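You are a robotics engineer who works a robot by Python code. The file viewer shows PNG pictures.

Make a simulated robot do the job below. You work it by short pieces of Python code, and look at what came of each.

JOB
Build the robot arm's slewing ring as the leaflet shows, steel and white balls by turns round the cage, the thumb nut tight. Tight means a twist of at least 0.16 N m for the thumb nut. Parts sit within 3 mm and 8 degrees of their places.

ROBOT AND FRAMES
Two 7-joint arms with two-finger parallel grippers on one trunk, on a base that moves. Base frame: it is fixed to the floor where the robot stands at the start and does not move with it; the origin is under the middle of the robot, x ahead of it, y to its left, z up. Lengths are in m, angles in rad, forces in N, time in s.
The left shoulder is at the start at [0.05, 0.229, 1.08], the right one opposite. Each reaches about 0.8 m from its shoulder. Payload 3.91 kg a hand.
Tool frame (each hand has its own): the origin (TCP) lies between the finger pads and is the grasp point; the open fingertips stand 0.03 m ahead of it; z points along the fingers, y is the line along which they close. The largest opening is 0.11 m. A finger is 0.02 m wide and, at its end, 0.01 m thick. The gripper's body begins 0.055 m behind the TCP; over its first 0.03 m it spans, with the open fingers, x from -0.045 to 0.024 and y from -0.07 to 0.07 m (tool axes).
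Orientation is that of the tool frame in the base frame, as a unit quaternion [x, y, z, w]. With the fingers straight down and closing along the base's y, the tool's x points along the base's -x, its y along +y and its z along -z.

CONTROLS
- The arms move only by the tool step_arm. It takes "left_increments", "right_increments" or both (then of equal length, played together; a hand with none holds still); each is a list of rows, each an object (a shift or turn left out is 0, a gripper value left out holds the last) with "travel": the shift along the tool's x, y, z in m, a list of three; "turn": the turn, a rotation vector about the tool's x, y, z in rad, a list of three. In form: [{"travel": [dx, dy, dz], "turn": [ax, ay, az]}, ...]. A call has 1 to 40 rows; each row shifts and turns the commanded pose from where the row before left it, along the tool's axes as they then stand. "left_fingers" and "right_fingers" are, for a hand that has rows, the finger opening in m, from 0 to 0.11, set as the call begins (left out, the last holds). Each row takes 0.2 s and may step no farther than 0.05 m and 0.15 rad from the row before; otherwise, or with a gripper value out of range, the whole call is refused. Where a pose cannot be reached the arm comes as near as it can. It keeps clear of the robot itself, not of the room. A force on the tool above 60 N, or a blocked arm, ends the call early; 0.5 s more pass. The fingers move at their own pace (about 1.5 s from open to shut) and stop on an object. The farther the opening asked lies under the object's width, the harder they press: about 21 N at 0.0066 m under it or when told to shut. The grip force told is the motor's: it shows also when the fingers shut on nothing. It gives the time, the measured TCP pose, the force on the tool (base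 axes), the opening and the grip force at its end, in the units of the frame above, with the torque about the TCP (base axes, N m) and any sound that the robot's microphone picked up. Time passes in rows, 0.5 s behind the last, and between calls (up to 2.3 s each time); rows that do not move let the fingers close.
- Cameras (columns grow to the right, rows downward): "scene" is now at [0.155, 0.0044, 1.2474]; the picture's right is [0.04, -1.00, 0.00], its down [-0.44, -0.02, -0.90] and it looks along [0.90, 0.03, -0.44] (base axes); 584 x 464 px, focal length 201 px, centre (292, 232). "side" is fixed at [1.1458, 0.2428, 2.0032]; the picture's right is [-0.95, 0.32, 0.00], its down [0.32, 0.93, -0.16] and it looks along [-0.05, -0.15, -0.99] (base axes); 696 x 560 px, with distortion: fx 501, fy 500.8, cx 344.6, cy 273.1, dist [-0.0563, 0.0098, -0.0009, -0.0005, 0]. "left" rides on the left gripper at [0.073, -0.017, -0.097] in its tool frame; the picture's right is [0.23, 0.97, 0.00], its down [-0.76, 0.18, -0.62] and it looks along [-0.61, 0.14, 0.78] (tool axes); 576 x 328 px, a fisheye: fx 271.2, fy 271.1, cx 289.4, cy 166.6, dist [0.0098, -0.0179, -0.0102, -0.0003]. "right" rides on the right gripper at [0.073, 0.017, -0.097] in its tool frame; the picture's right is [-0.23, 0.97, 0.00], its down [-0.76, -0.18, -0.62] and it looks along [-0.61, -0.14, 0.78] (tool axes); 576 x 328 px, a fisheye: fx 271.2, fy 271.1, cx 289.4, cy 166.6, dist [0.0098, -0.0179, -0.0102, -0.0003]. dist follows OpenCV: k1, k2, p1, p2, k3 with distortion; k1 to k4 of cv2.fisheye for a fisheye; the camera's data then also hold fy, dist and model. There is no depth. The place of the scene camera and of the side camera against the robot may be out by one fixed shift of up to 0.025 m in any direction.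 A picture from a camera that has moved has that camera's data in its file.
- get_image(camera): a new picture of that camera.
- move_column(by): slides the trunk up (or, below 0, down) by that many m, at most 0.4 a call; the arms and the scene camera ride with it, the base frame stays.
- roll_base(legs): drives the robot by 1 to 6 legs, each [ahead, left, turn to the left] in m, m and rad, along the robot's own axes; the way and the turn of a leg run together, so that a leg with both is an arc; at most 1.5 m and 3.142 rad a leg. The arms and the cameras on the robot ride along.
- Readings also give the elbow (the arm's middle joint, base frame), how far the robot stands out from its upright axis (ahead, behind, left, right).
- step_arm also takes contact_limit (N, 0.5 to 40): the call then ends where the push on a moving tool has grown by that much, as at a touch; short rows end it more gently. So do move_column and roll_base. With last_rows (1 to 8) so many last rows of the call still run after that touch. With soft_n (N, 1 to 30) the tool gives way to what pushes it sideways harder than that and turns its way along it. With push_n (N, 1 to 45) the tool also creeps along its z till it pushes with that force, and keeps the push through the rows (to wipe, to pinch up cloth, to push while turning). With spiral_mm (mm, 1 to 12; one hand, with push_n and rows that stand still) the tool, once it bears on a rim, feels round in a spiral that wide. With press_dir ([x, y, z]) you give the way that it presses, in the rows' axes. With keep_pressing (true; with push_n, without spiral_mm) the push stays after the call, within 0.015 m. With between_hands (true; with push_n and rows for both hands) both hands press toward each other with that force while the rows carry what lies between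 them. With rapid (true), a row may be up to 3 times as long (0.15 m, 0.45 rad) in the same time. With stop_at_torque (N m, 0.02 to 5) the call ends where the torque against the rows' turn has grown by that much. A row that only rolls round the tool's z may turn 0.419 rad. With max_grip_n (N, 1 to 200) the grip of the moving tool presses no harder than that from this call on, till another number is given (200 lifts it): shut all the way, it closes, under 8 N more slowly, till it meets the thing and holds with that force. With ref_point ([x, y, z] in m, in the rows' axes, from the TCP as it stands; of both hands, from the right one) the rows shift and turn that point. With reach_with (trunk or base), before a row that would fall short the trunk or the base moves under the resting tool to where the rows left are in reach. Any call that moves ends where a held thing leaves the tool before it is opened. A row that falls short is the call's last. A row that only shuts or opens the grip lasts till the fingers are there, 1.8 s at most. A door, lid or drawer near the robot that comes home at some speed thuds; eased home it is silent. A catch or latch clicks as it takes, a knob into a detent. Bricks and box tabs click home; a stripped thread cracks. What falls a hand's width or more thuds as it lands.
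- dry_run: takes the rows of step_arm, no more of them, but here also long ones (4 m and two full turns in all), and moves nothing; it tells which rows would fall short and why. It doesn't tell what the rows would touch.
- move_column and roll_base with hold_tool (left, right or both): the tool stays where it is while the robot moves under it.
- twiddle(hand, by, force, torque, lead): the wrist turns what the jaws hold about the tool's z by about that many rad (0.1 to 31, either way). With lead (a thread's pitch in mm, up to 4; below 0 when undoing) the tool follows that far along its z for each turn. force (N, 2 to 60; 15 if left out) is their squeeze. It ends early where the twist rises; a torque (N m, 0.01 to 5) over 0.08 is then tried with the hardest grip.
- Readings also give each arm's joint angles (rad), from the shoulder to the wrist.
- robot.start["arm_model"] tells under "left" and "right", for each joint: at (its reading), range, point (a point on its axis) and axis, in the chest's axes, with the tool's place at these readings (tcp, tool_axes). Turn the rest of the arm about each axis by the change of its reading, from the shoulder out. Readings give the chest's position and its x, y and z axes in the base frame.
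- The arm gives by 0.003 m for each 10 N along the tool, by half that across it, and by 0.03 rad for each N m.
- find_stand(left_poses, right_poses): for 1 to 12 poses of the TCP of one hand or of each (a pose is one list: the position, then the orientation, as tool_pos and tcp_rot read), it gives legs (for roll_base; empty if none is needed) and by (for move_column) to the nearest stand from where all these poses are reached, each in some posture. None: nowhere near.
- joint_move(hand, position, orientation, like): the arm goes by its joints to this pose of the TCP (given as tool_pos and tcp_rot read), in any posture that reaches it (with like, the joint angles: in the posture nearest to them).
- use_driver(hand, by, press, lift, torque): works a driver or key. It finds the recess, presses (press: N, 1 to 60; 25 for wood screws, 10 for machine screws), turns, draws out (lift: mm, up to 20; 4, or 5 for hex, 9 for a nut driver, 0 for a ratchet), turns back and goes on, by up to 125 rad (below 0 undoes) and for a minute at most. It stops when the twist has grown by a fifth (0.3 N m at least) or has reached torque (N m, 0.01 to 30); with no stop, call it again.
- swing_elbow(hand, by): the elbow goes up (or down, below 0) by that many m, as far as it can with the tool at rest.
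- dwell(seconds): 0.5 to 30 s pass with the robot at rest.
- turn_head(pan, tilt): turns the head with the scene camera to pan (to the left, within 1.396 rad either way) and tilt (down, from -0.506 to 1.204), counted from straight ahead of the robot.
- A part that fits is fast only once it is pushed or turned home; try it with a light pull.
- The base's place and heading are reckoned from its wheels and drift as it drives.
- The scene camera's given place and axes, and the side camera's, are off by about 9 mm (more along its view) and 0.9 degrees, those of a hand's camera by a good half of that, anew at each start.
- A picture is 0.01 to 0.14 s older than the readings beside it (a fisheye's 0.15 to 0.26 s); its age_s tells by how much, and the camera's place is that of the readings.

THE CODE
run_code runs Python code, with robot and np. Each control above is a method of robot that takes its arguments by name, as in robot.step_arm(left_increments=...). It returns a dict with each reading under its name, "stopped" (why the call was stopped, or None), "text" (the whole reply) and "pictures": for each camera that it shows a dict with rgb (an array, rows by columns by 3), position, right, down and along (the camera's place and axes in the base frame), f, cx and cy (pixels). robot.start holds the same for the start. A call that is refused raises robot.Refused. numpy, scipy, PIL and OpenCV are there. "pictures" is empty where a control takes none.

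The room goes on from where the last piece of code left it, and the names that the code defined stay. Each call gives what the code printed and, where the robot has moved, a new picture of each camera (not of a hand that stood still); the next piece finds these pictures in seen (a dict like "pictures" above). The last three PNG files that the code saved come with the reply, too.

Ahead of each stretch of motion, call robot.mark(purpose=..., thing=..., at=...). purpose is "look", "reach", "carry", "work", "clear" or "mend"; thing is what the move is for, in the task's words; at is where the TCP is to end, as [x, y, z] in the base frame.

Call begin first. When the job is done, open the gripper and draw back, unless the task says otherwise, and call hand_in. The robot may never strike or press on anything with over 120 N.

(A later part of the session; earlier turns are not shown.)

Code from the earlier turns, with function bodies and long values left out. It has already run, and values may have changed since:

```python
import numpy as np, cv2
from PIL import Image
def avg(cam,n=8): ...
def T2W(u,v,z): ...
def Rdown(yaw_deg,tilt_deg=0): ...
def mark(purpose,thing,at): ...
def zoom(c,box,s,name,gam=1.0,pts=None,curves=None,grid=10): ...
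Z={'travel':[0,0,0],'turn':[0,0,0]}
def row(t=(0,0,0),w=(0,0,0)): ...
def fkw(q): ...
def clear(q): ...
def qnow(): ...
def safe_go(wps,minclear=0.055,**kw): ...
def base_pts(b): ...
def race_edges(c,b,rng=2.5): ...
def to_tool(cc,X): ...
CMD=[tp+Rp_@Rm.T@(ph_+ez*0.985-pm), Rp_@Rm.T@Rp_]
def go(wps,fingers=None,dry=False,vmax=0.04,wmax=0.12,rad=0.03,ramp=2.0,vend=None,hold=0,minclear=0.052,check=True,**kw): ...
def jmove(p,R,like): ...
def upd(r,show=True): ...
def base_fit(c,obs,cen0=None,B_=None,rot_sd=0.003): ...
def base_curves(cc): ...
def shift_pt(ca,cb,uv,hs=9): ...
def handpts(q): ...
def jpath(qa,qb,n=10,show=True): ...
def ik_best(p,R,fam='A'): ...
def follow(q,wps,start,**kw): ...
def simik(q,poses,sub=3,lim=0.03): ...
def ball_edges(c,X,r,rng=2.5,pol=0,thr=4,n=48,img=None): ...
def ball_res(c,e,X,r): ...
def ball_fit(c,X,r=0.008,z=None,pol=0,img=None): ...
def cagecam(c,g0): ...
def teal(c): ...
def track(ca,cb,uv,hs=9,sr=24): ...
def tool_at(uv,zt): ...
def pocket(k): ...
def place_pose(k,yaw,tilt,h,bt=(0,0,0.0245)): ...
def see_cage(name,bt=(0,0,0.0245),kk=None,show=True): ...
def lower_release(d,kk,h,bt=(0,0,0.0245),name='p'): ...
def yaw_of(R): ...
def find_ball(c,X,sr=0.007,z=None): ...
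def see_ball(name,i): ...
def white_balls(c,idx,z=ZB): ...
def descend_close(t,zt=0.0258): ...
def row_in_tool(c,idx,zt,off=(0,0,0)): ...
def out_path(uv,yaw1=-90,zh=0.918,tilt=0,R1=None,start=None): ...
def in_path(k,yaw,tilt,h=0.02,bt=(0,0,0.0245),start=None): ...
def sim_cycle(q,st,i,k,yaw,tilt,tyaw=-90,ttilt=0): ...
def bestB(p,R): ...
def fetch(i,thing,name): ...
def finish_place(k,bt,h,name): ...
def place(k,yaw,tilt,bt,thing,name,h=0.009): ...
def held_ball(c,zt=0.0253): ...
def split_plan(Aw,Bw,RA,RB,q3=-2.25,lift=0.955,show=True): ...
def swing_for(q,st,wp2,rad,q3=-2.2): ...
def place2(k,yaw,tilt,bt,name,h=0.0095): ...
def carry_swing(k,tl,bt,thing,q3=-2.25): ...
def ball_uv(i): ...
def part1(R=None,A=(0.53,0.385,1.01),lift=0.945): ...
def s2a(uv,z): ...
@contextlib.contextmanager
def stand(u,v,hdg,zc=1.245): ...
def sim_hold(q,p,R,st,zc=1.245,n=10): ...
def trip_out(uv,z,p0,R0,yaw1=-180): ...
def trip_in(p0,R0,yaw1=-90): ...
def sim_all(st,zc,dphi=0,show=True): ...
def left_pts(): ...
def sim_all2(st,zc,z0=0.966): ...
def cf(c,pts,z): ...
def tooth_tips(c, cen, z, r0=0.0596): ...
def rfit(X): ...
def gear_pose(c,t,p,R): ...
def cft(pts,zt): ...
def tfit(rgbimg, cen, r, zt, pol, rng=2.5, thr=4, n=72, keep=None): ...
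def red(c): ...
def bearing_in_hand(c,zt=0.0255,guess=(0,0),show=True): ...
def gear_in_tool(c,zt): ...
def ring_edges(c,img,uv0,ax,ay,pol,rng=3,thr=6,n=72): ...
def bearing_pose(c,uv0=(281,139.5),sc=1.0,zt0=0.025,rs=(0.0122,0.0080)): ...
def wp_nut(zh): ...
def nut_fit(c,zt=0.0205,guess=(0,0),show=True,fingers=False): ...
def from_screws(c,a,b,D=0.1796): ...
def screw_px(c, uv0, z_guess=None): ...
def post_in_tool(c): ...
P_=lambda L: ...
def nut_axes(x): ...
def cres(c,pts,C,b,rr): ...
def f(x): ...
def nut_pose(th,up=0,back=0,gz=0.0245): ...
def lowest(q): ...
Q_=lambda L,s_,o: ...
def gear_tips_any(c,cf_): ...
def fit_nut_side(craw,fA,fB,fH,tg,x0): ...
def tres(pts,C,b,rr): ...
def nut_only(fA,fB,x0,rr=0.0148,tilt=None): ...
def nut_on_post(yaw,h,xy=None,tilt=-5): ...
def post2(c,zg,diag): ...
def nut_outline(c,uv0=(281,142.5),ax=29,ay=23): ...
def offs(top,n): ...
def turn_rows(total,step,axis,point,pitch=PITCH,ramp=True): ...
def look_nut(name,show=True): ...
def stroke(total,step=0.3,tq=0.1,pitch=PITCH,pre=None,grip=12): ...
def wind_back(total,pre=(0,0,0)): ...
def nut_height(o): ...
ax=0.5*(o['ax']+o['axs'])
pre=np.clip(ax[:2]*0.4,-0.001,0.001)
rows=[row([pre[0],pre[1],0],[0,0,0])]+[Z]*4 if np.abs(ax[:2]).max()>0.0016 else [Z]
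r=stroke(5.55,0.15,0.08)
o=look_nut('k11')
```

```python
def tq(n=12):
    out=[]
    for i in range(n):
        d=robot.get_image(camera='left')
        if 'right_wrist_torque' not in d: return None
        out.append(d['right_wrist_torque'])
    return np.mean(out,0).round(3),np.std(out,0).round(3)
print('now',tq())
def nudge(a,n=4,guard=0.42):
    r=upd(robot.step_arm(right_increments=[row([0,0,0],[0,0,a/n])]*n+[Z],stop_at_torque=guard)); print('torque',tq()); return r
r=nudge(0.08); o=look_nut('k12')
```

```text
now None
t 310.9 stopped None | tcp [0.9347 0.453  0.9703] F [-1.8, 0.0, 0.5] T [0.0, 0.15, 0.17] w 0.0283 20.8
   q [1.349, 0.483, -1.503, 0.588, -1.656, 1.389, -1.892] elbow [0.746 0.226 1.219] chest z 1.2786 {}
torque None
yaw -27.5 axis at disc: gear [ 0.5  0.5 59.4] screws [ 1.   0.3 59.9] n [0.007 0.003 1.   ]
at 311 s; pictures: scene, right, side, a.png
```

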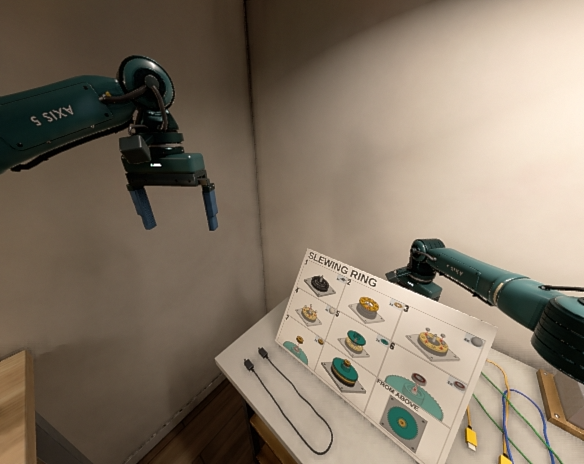

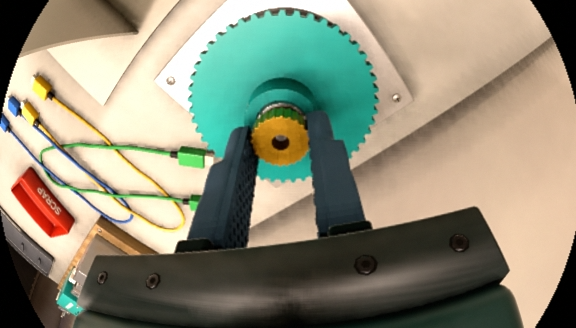

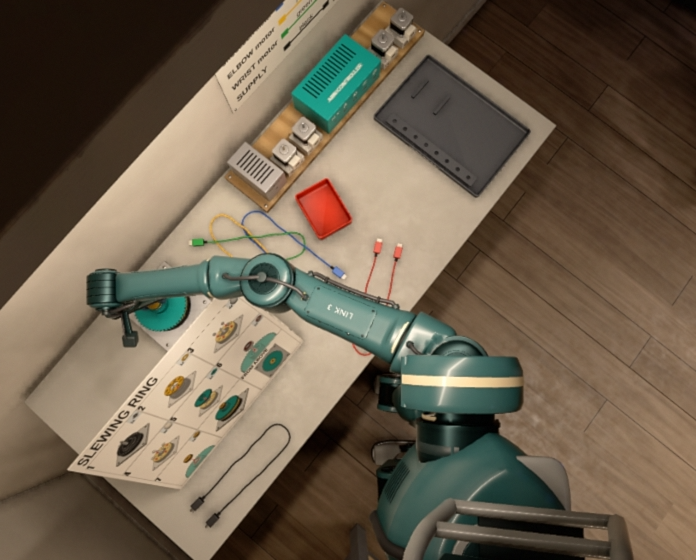

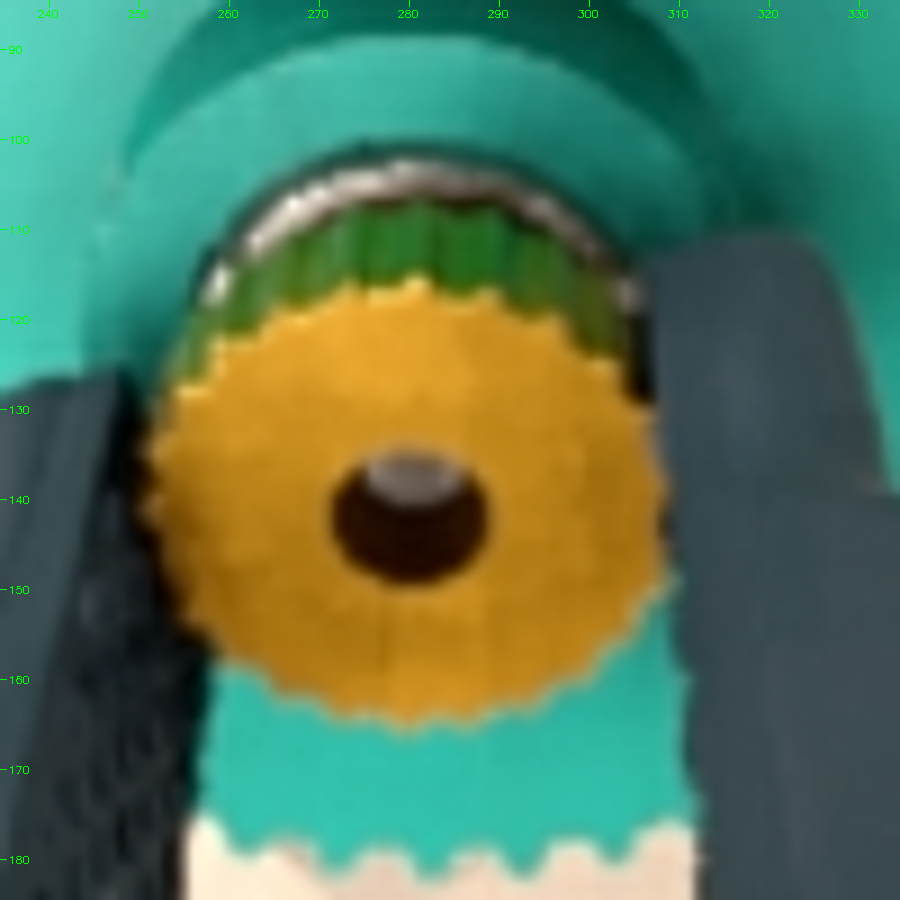

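```python
r=nudge(0.09,4,0.16); o=look_nut('k13')
```

```text
t 312.0 stopped None | tcp [0.9346 0.4531 0.9703] F [-0.5, -0.8, 0.1] T [-0.02, 0.0, 0.21] w 0.0283 21.2
   q [1.349, 0.48, -1.503, 0.581, -1.656, 1.393, -1.808] elbow [0.747 0.228 1.217] chest z 1.2786 {}
torque None
yaw -32.4 axis at disc: gear [ 0.8  0.4 59.5] screws [ 1.3 -0.1 59.9] n [0.004 0.005 1.   ]
at 312 s; pictures: scene, right, side, a.png
```

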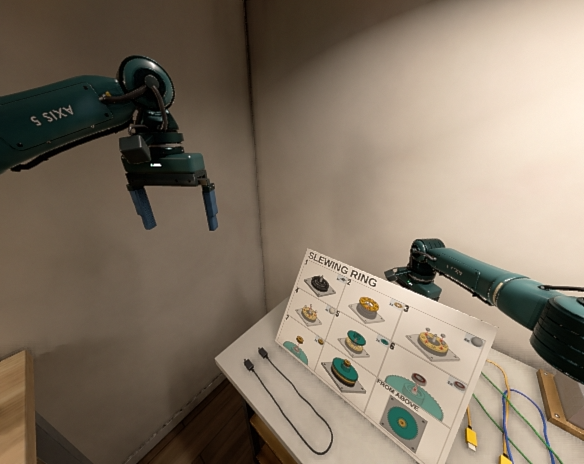

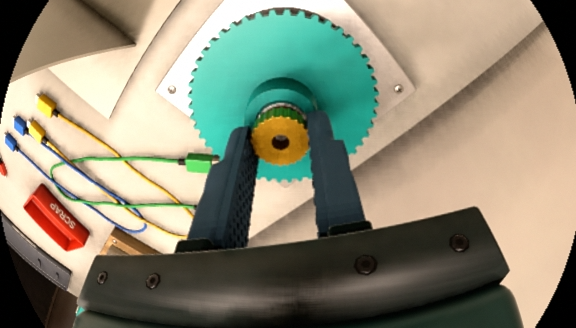

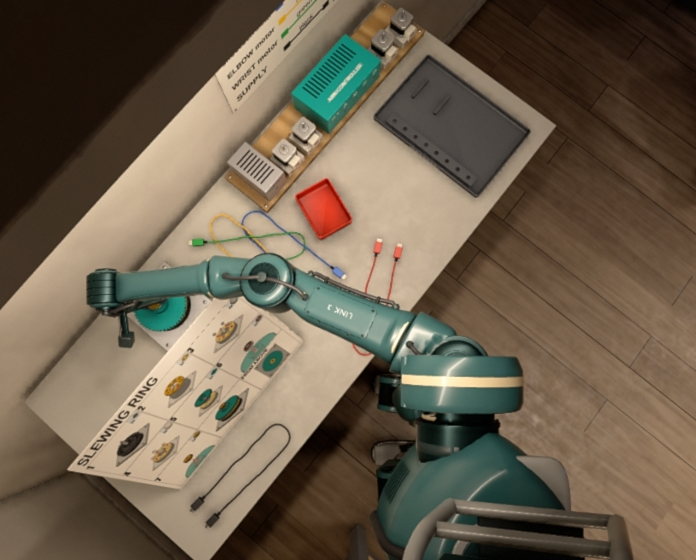

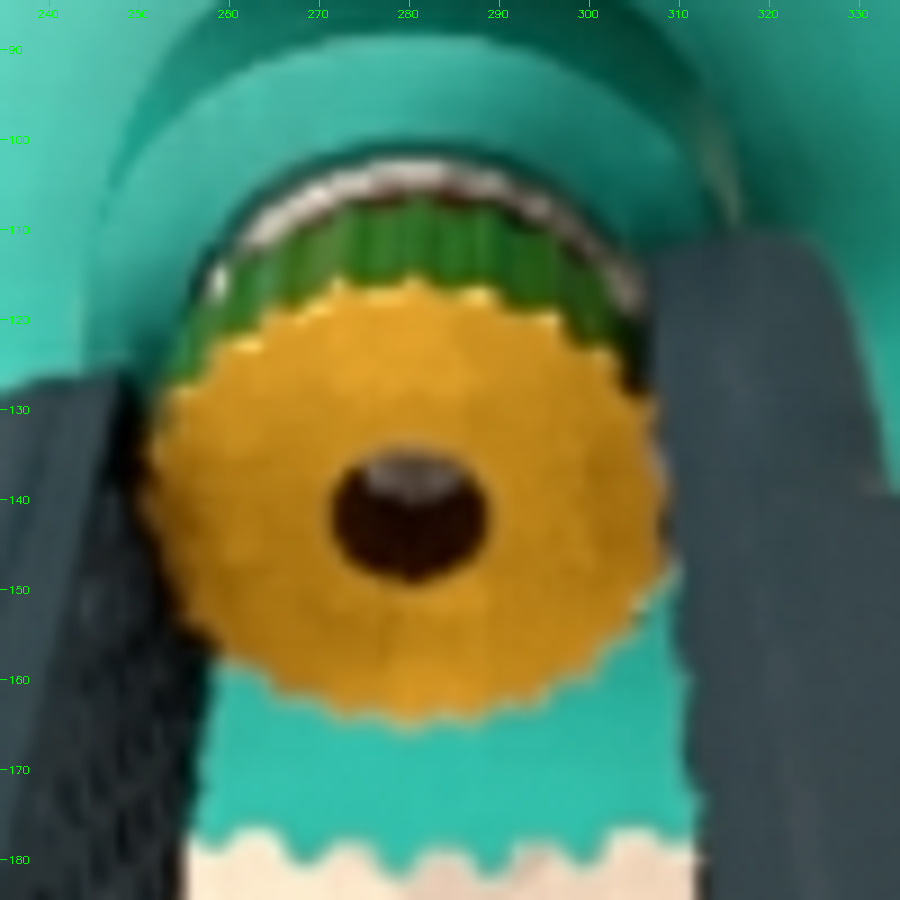

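```python
r=nudge(0.075,4,0.15); o=look_nut('k14'); nut_height(o)
print([k for k in r if 'sound' in k or 'heard' in k])
```

```text
t 313.1 stopped None | tcp [0.9345 0.4531 0.9702] F [-3.3, 2.1, 0.0] T [0.02, 0.0, 0.28] w 0.0283 20.6
   q [1.349, 0.476, -1.501, 0.571, -1.656, 1.395, -1.74] elbow [0.749 0.226 1.217] chest z 1.2786 {}
torque None
yaw -36.6 axis at disc: gear [ 0.7  0.4 59.4] screws [ 1.1 -0.1 60. ] n [0.007 0.006 1.   ]
hole px [280.04 142.07] nut top above disc mm [37.72 38.7 ]
[]
at 313 s; pictures: scene, right, side, a.png
```

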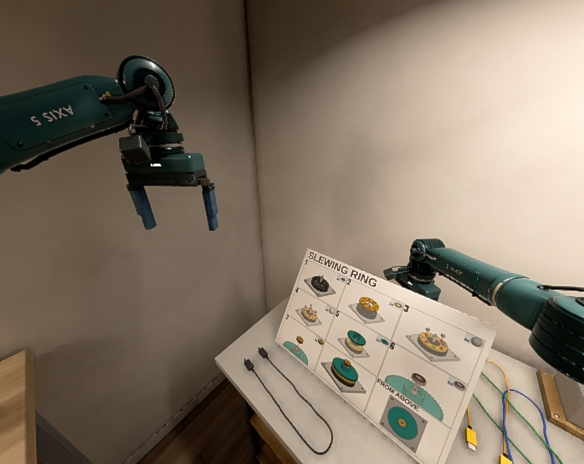

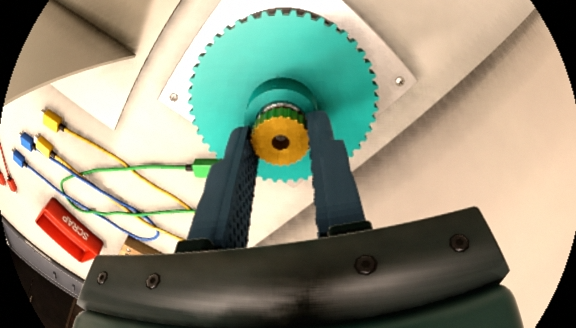

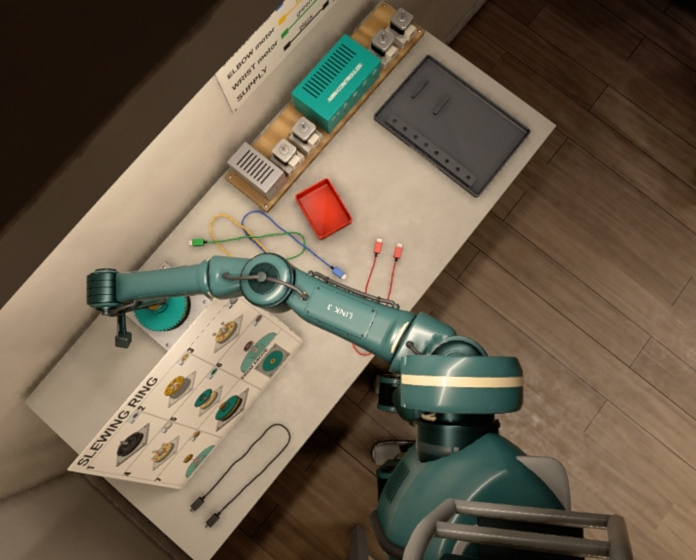

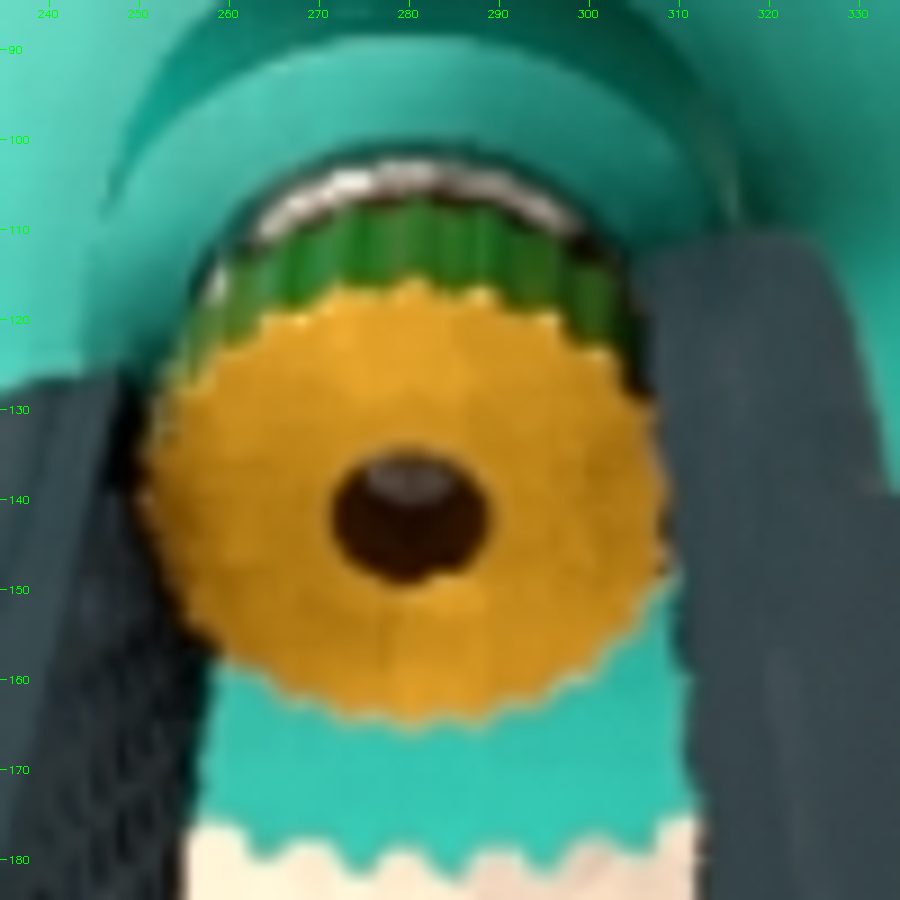

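```python
end=T2W(0.60,0.32,1.07)
mark('clear','thumb nut',end)
r=upd(robot.step_arm(right_increments=[Z],right_fingers=0.06))
o=look_nut('k15'); nut_height(o)
CMD[:]=[0.5*(o['p']+fkw(qnow())[0]),Rdown(yaw_of(o['R']))]
wp=[(CMD[0]+[0,0,0.055],Rdown(-45)),(T2W(0.78,0.45,1.04),Rdown(-70)),(end,Rdown(-100))]
r=go(wp,vmax=0.04,wmax=0.12,rad=[0.025,0.08],hold=1)
S8=avg('side',8); zoom(S8,(110,250,220,360),9,'b.png',0.7)
a=cv2.absdiff(S8['rgb'],robot.start['pictures']['side']['rgb']); Image.fromarray(np.hstack([robot.start['pictures']['side']['rgb'],S8['rgb']])).save('z.png')
```

```text
t 313.8 stopped None | tcp [0.9353 0.4538 0.971 ] F [-1.1, 0.4, -0.6] T [-0.02, -0.04, 0.01] w 0.0595 0.0
   q [1.347, 0.485, -1.499, 0.59, -1.658, 1.386, -1.721] elbow [0.745 0.23  1.217] chest z 1.2786 {'right_mean force': [-0.58, 0.36, -0.34]}
yaw -37.2 axis at disc: gear [ 0.9 -1.1 59.5] screws [ 2.4 -0.1 57.2] n [ 0.008 -0.002  1.   ]
hole px [277.77 142.18] nut top above disc mm [37.83 38.11]
pred q [ 1.38  1.76 -1.47  1.86 -1.56  1.48 -0.64] clear [0.069 0.061] vmax 0.535 margin 0.5 rows 14
t 317.0 stopped None | tcp [0.5968 0.3185 1.0715] F [0.2, 0.8, -0.3] T [0.01, -0.01, -0.01] w 0.0595 0.1
   q [1.347, 1.773, -1.431, 1.866, -1.555, 1.485, -0.637] elbow [0.406 0.086 1.287] chest z 1.2756 {}
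   err mm [-4.1 -0.7  2.6] rot [-0.0043  0.0072 -0.0001]
at 317 s; pictures: scene, right, side, a.png, b.png, z.png
```

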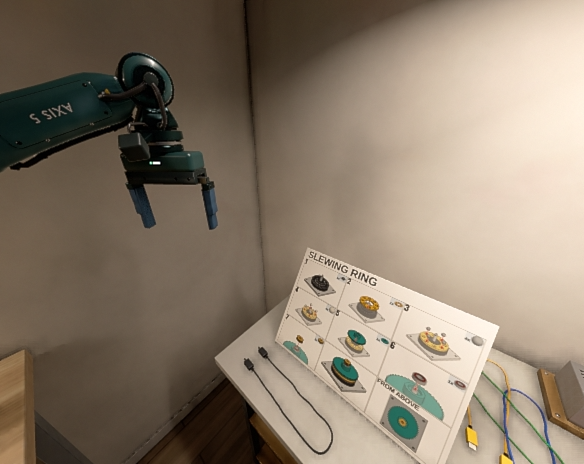

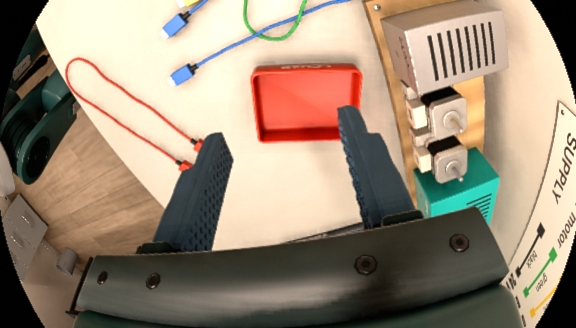

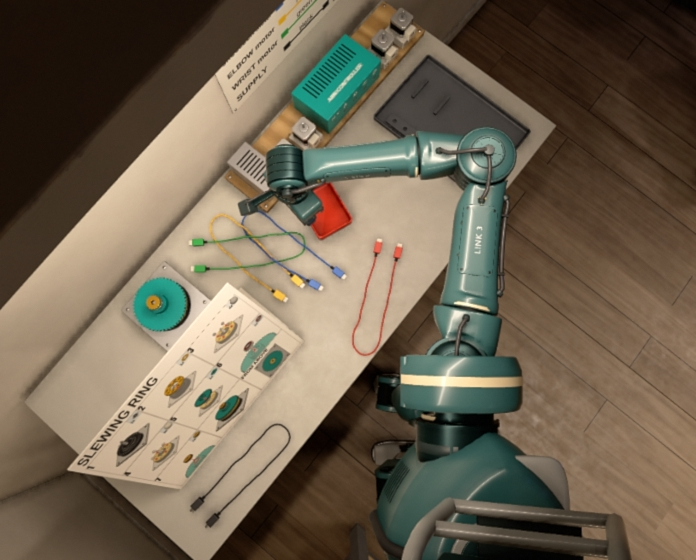

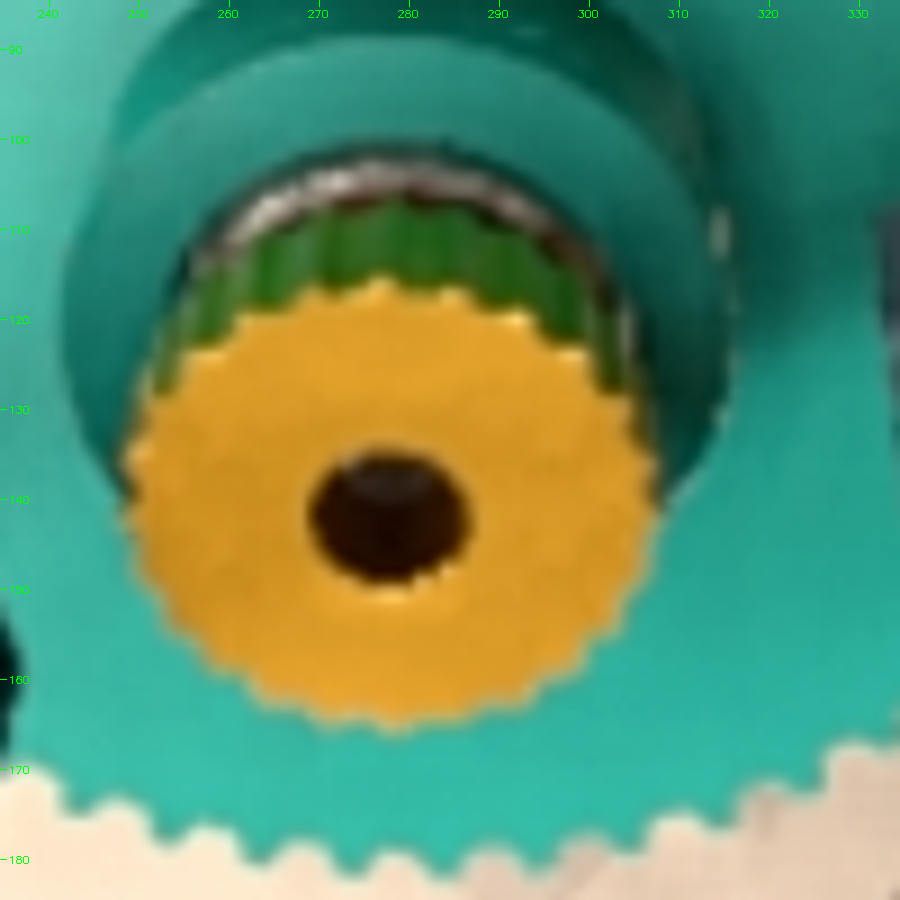

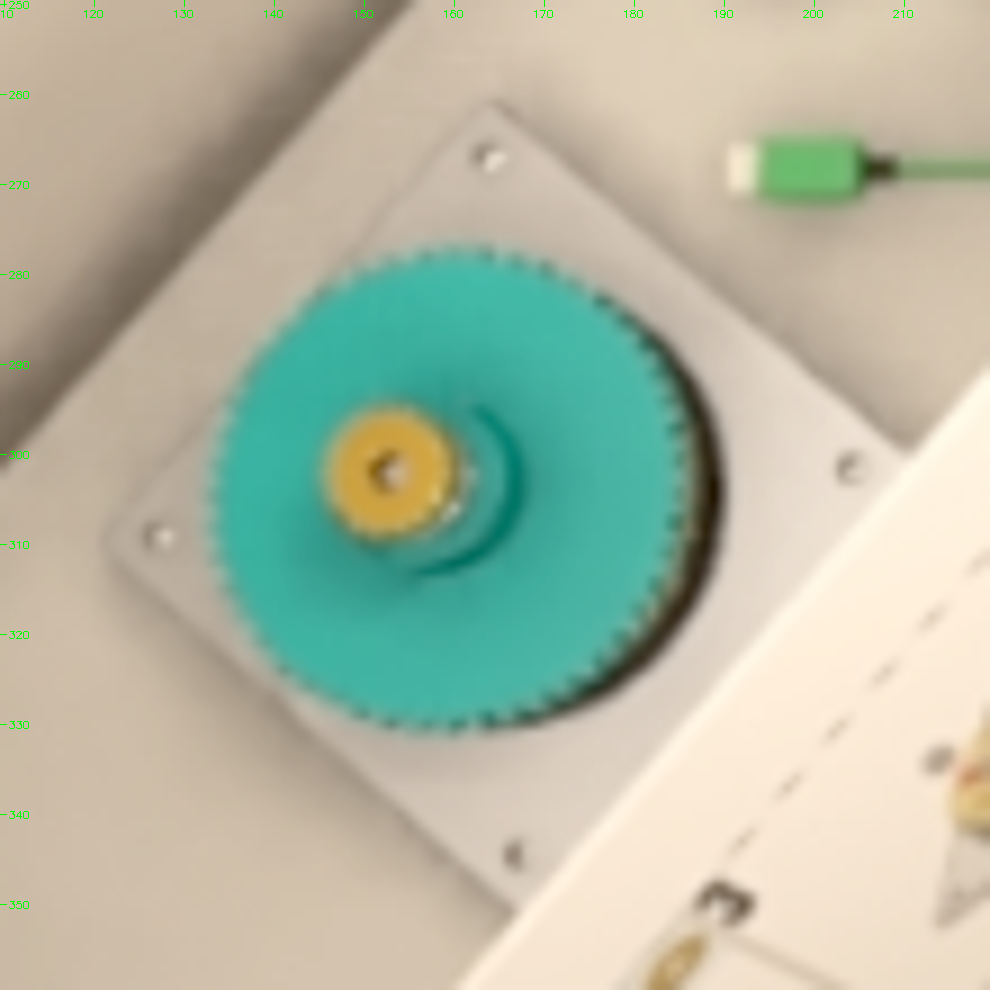

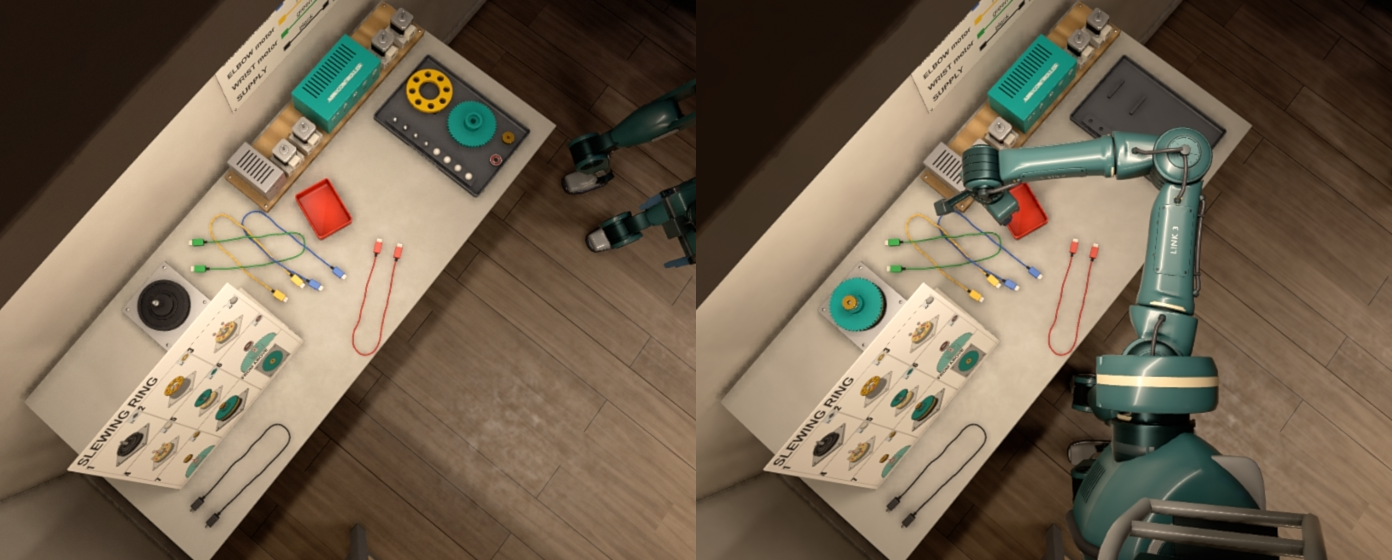

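```python
sc2=avg('scene',8); zoom(sc2,(270,290,450,460),7,'a.png',1.3,grid=0); zoom(S8,(140,340,300,490),8,'b.png',1.3,grid=0);
```

```text
at 317 s; pictures: a.png, b.png
```

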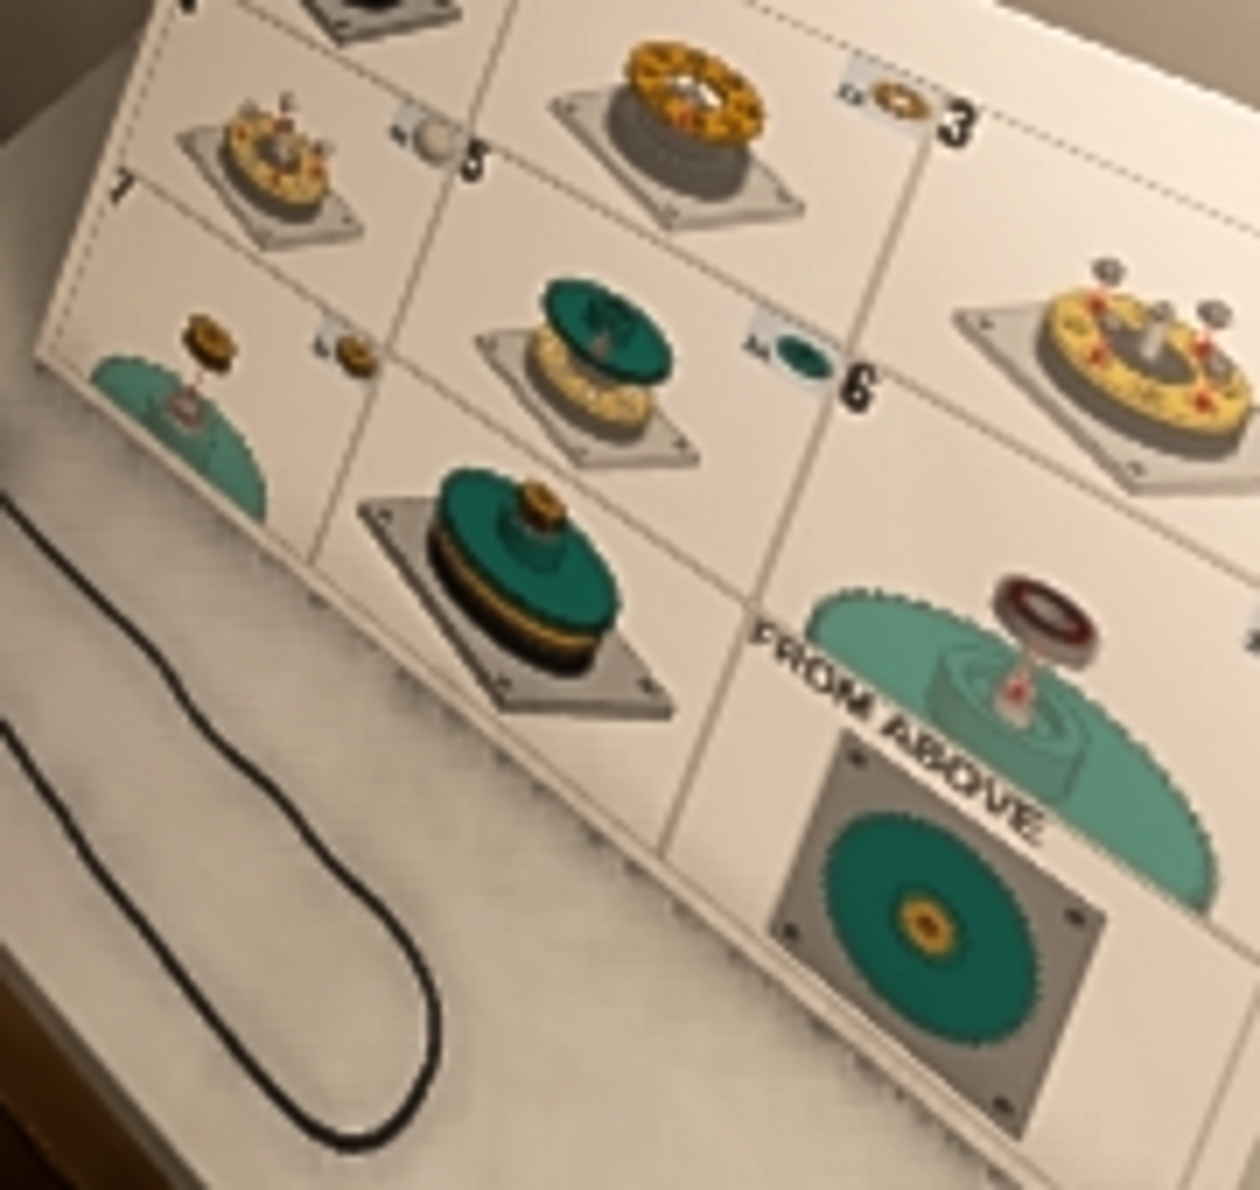

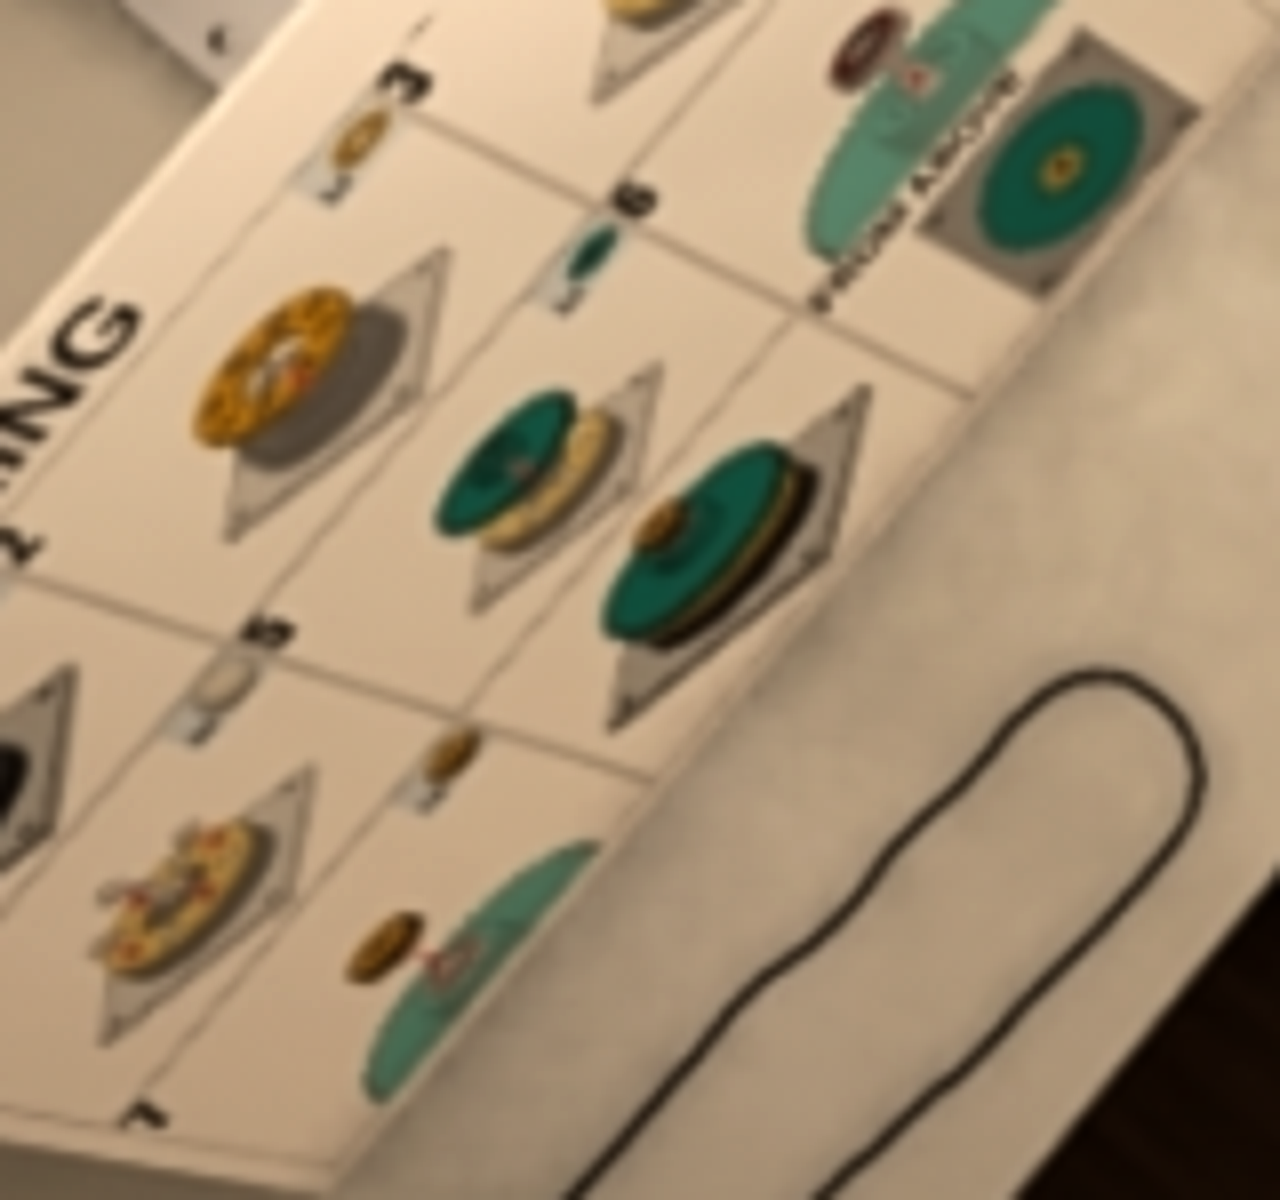

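Request:
hand_in()

```text
Handed in.
```

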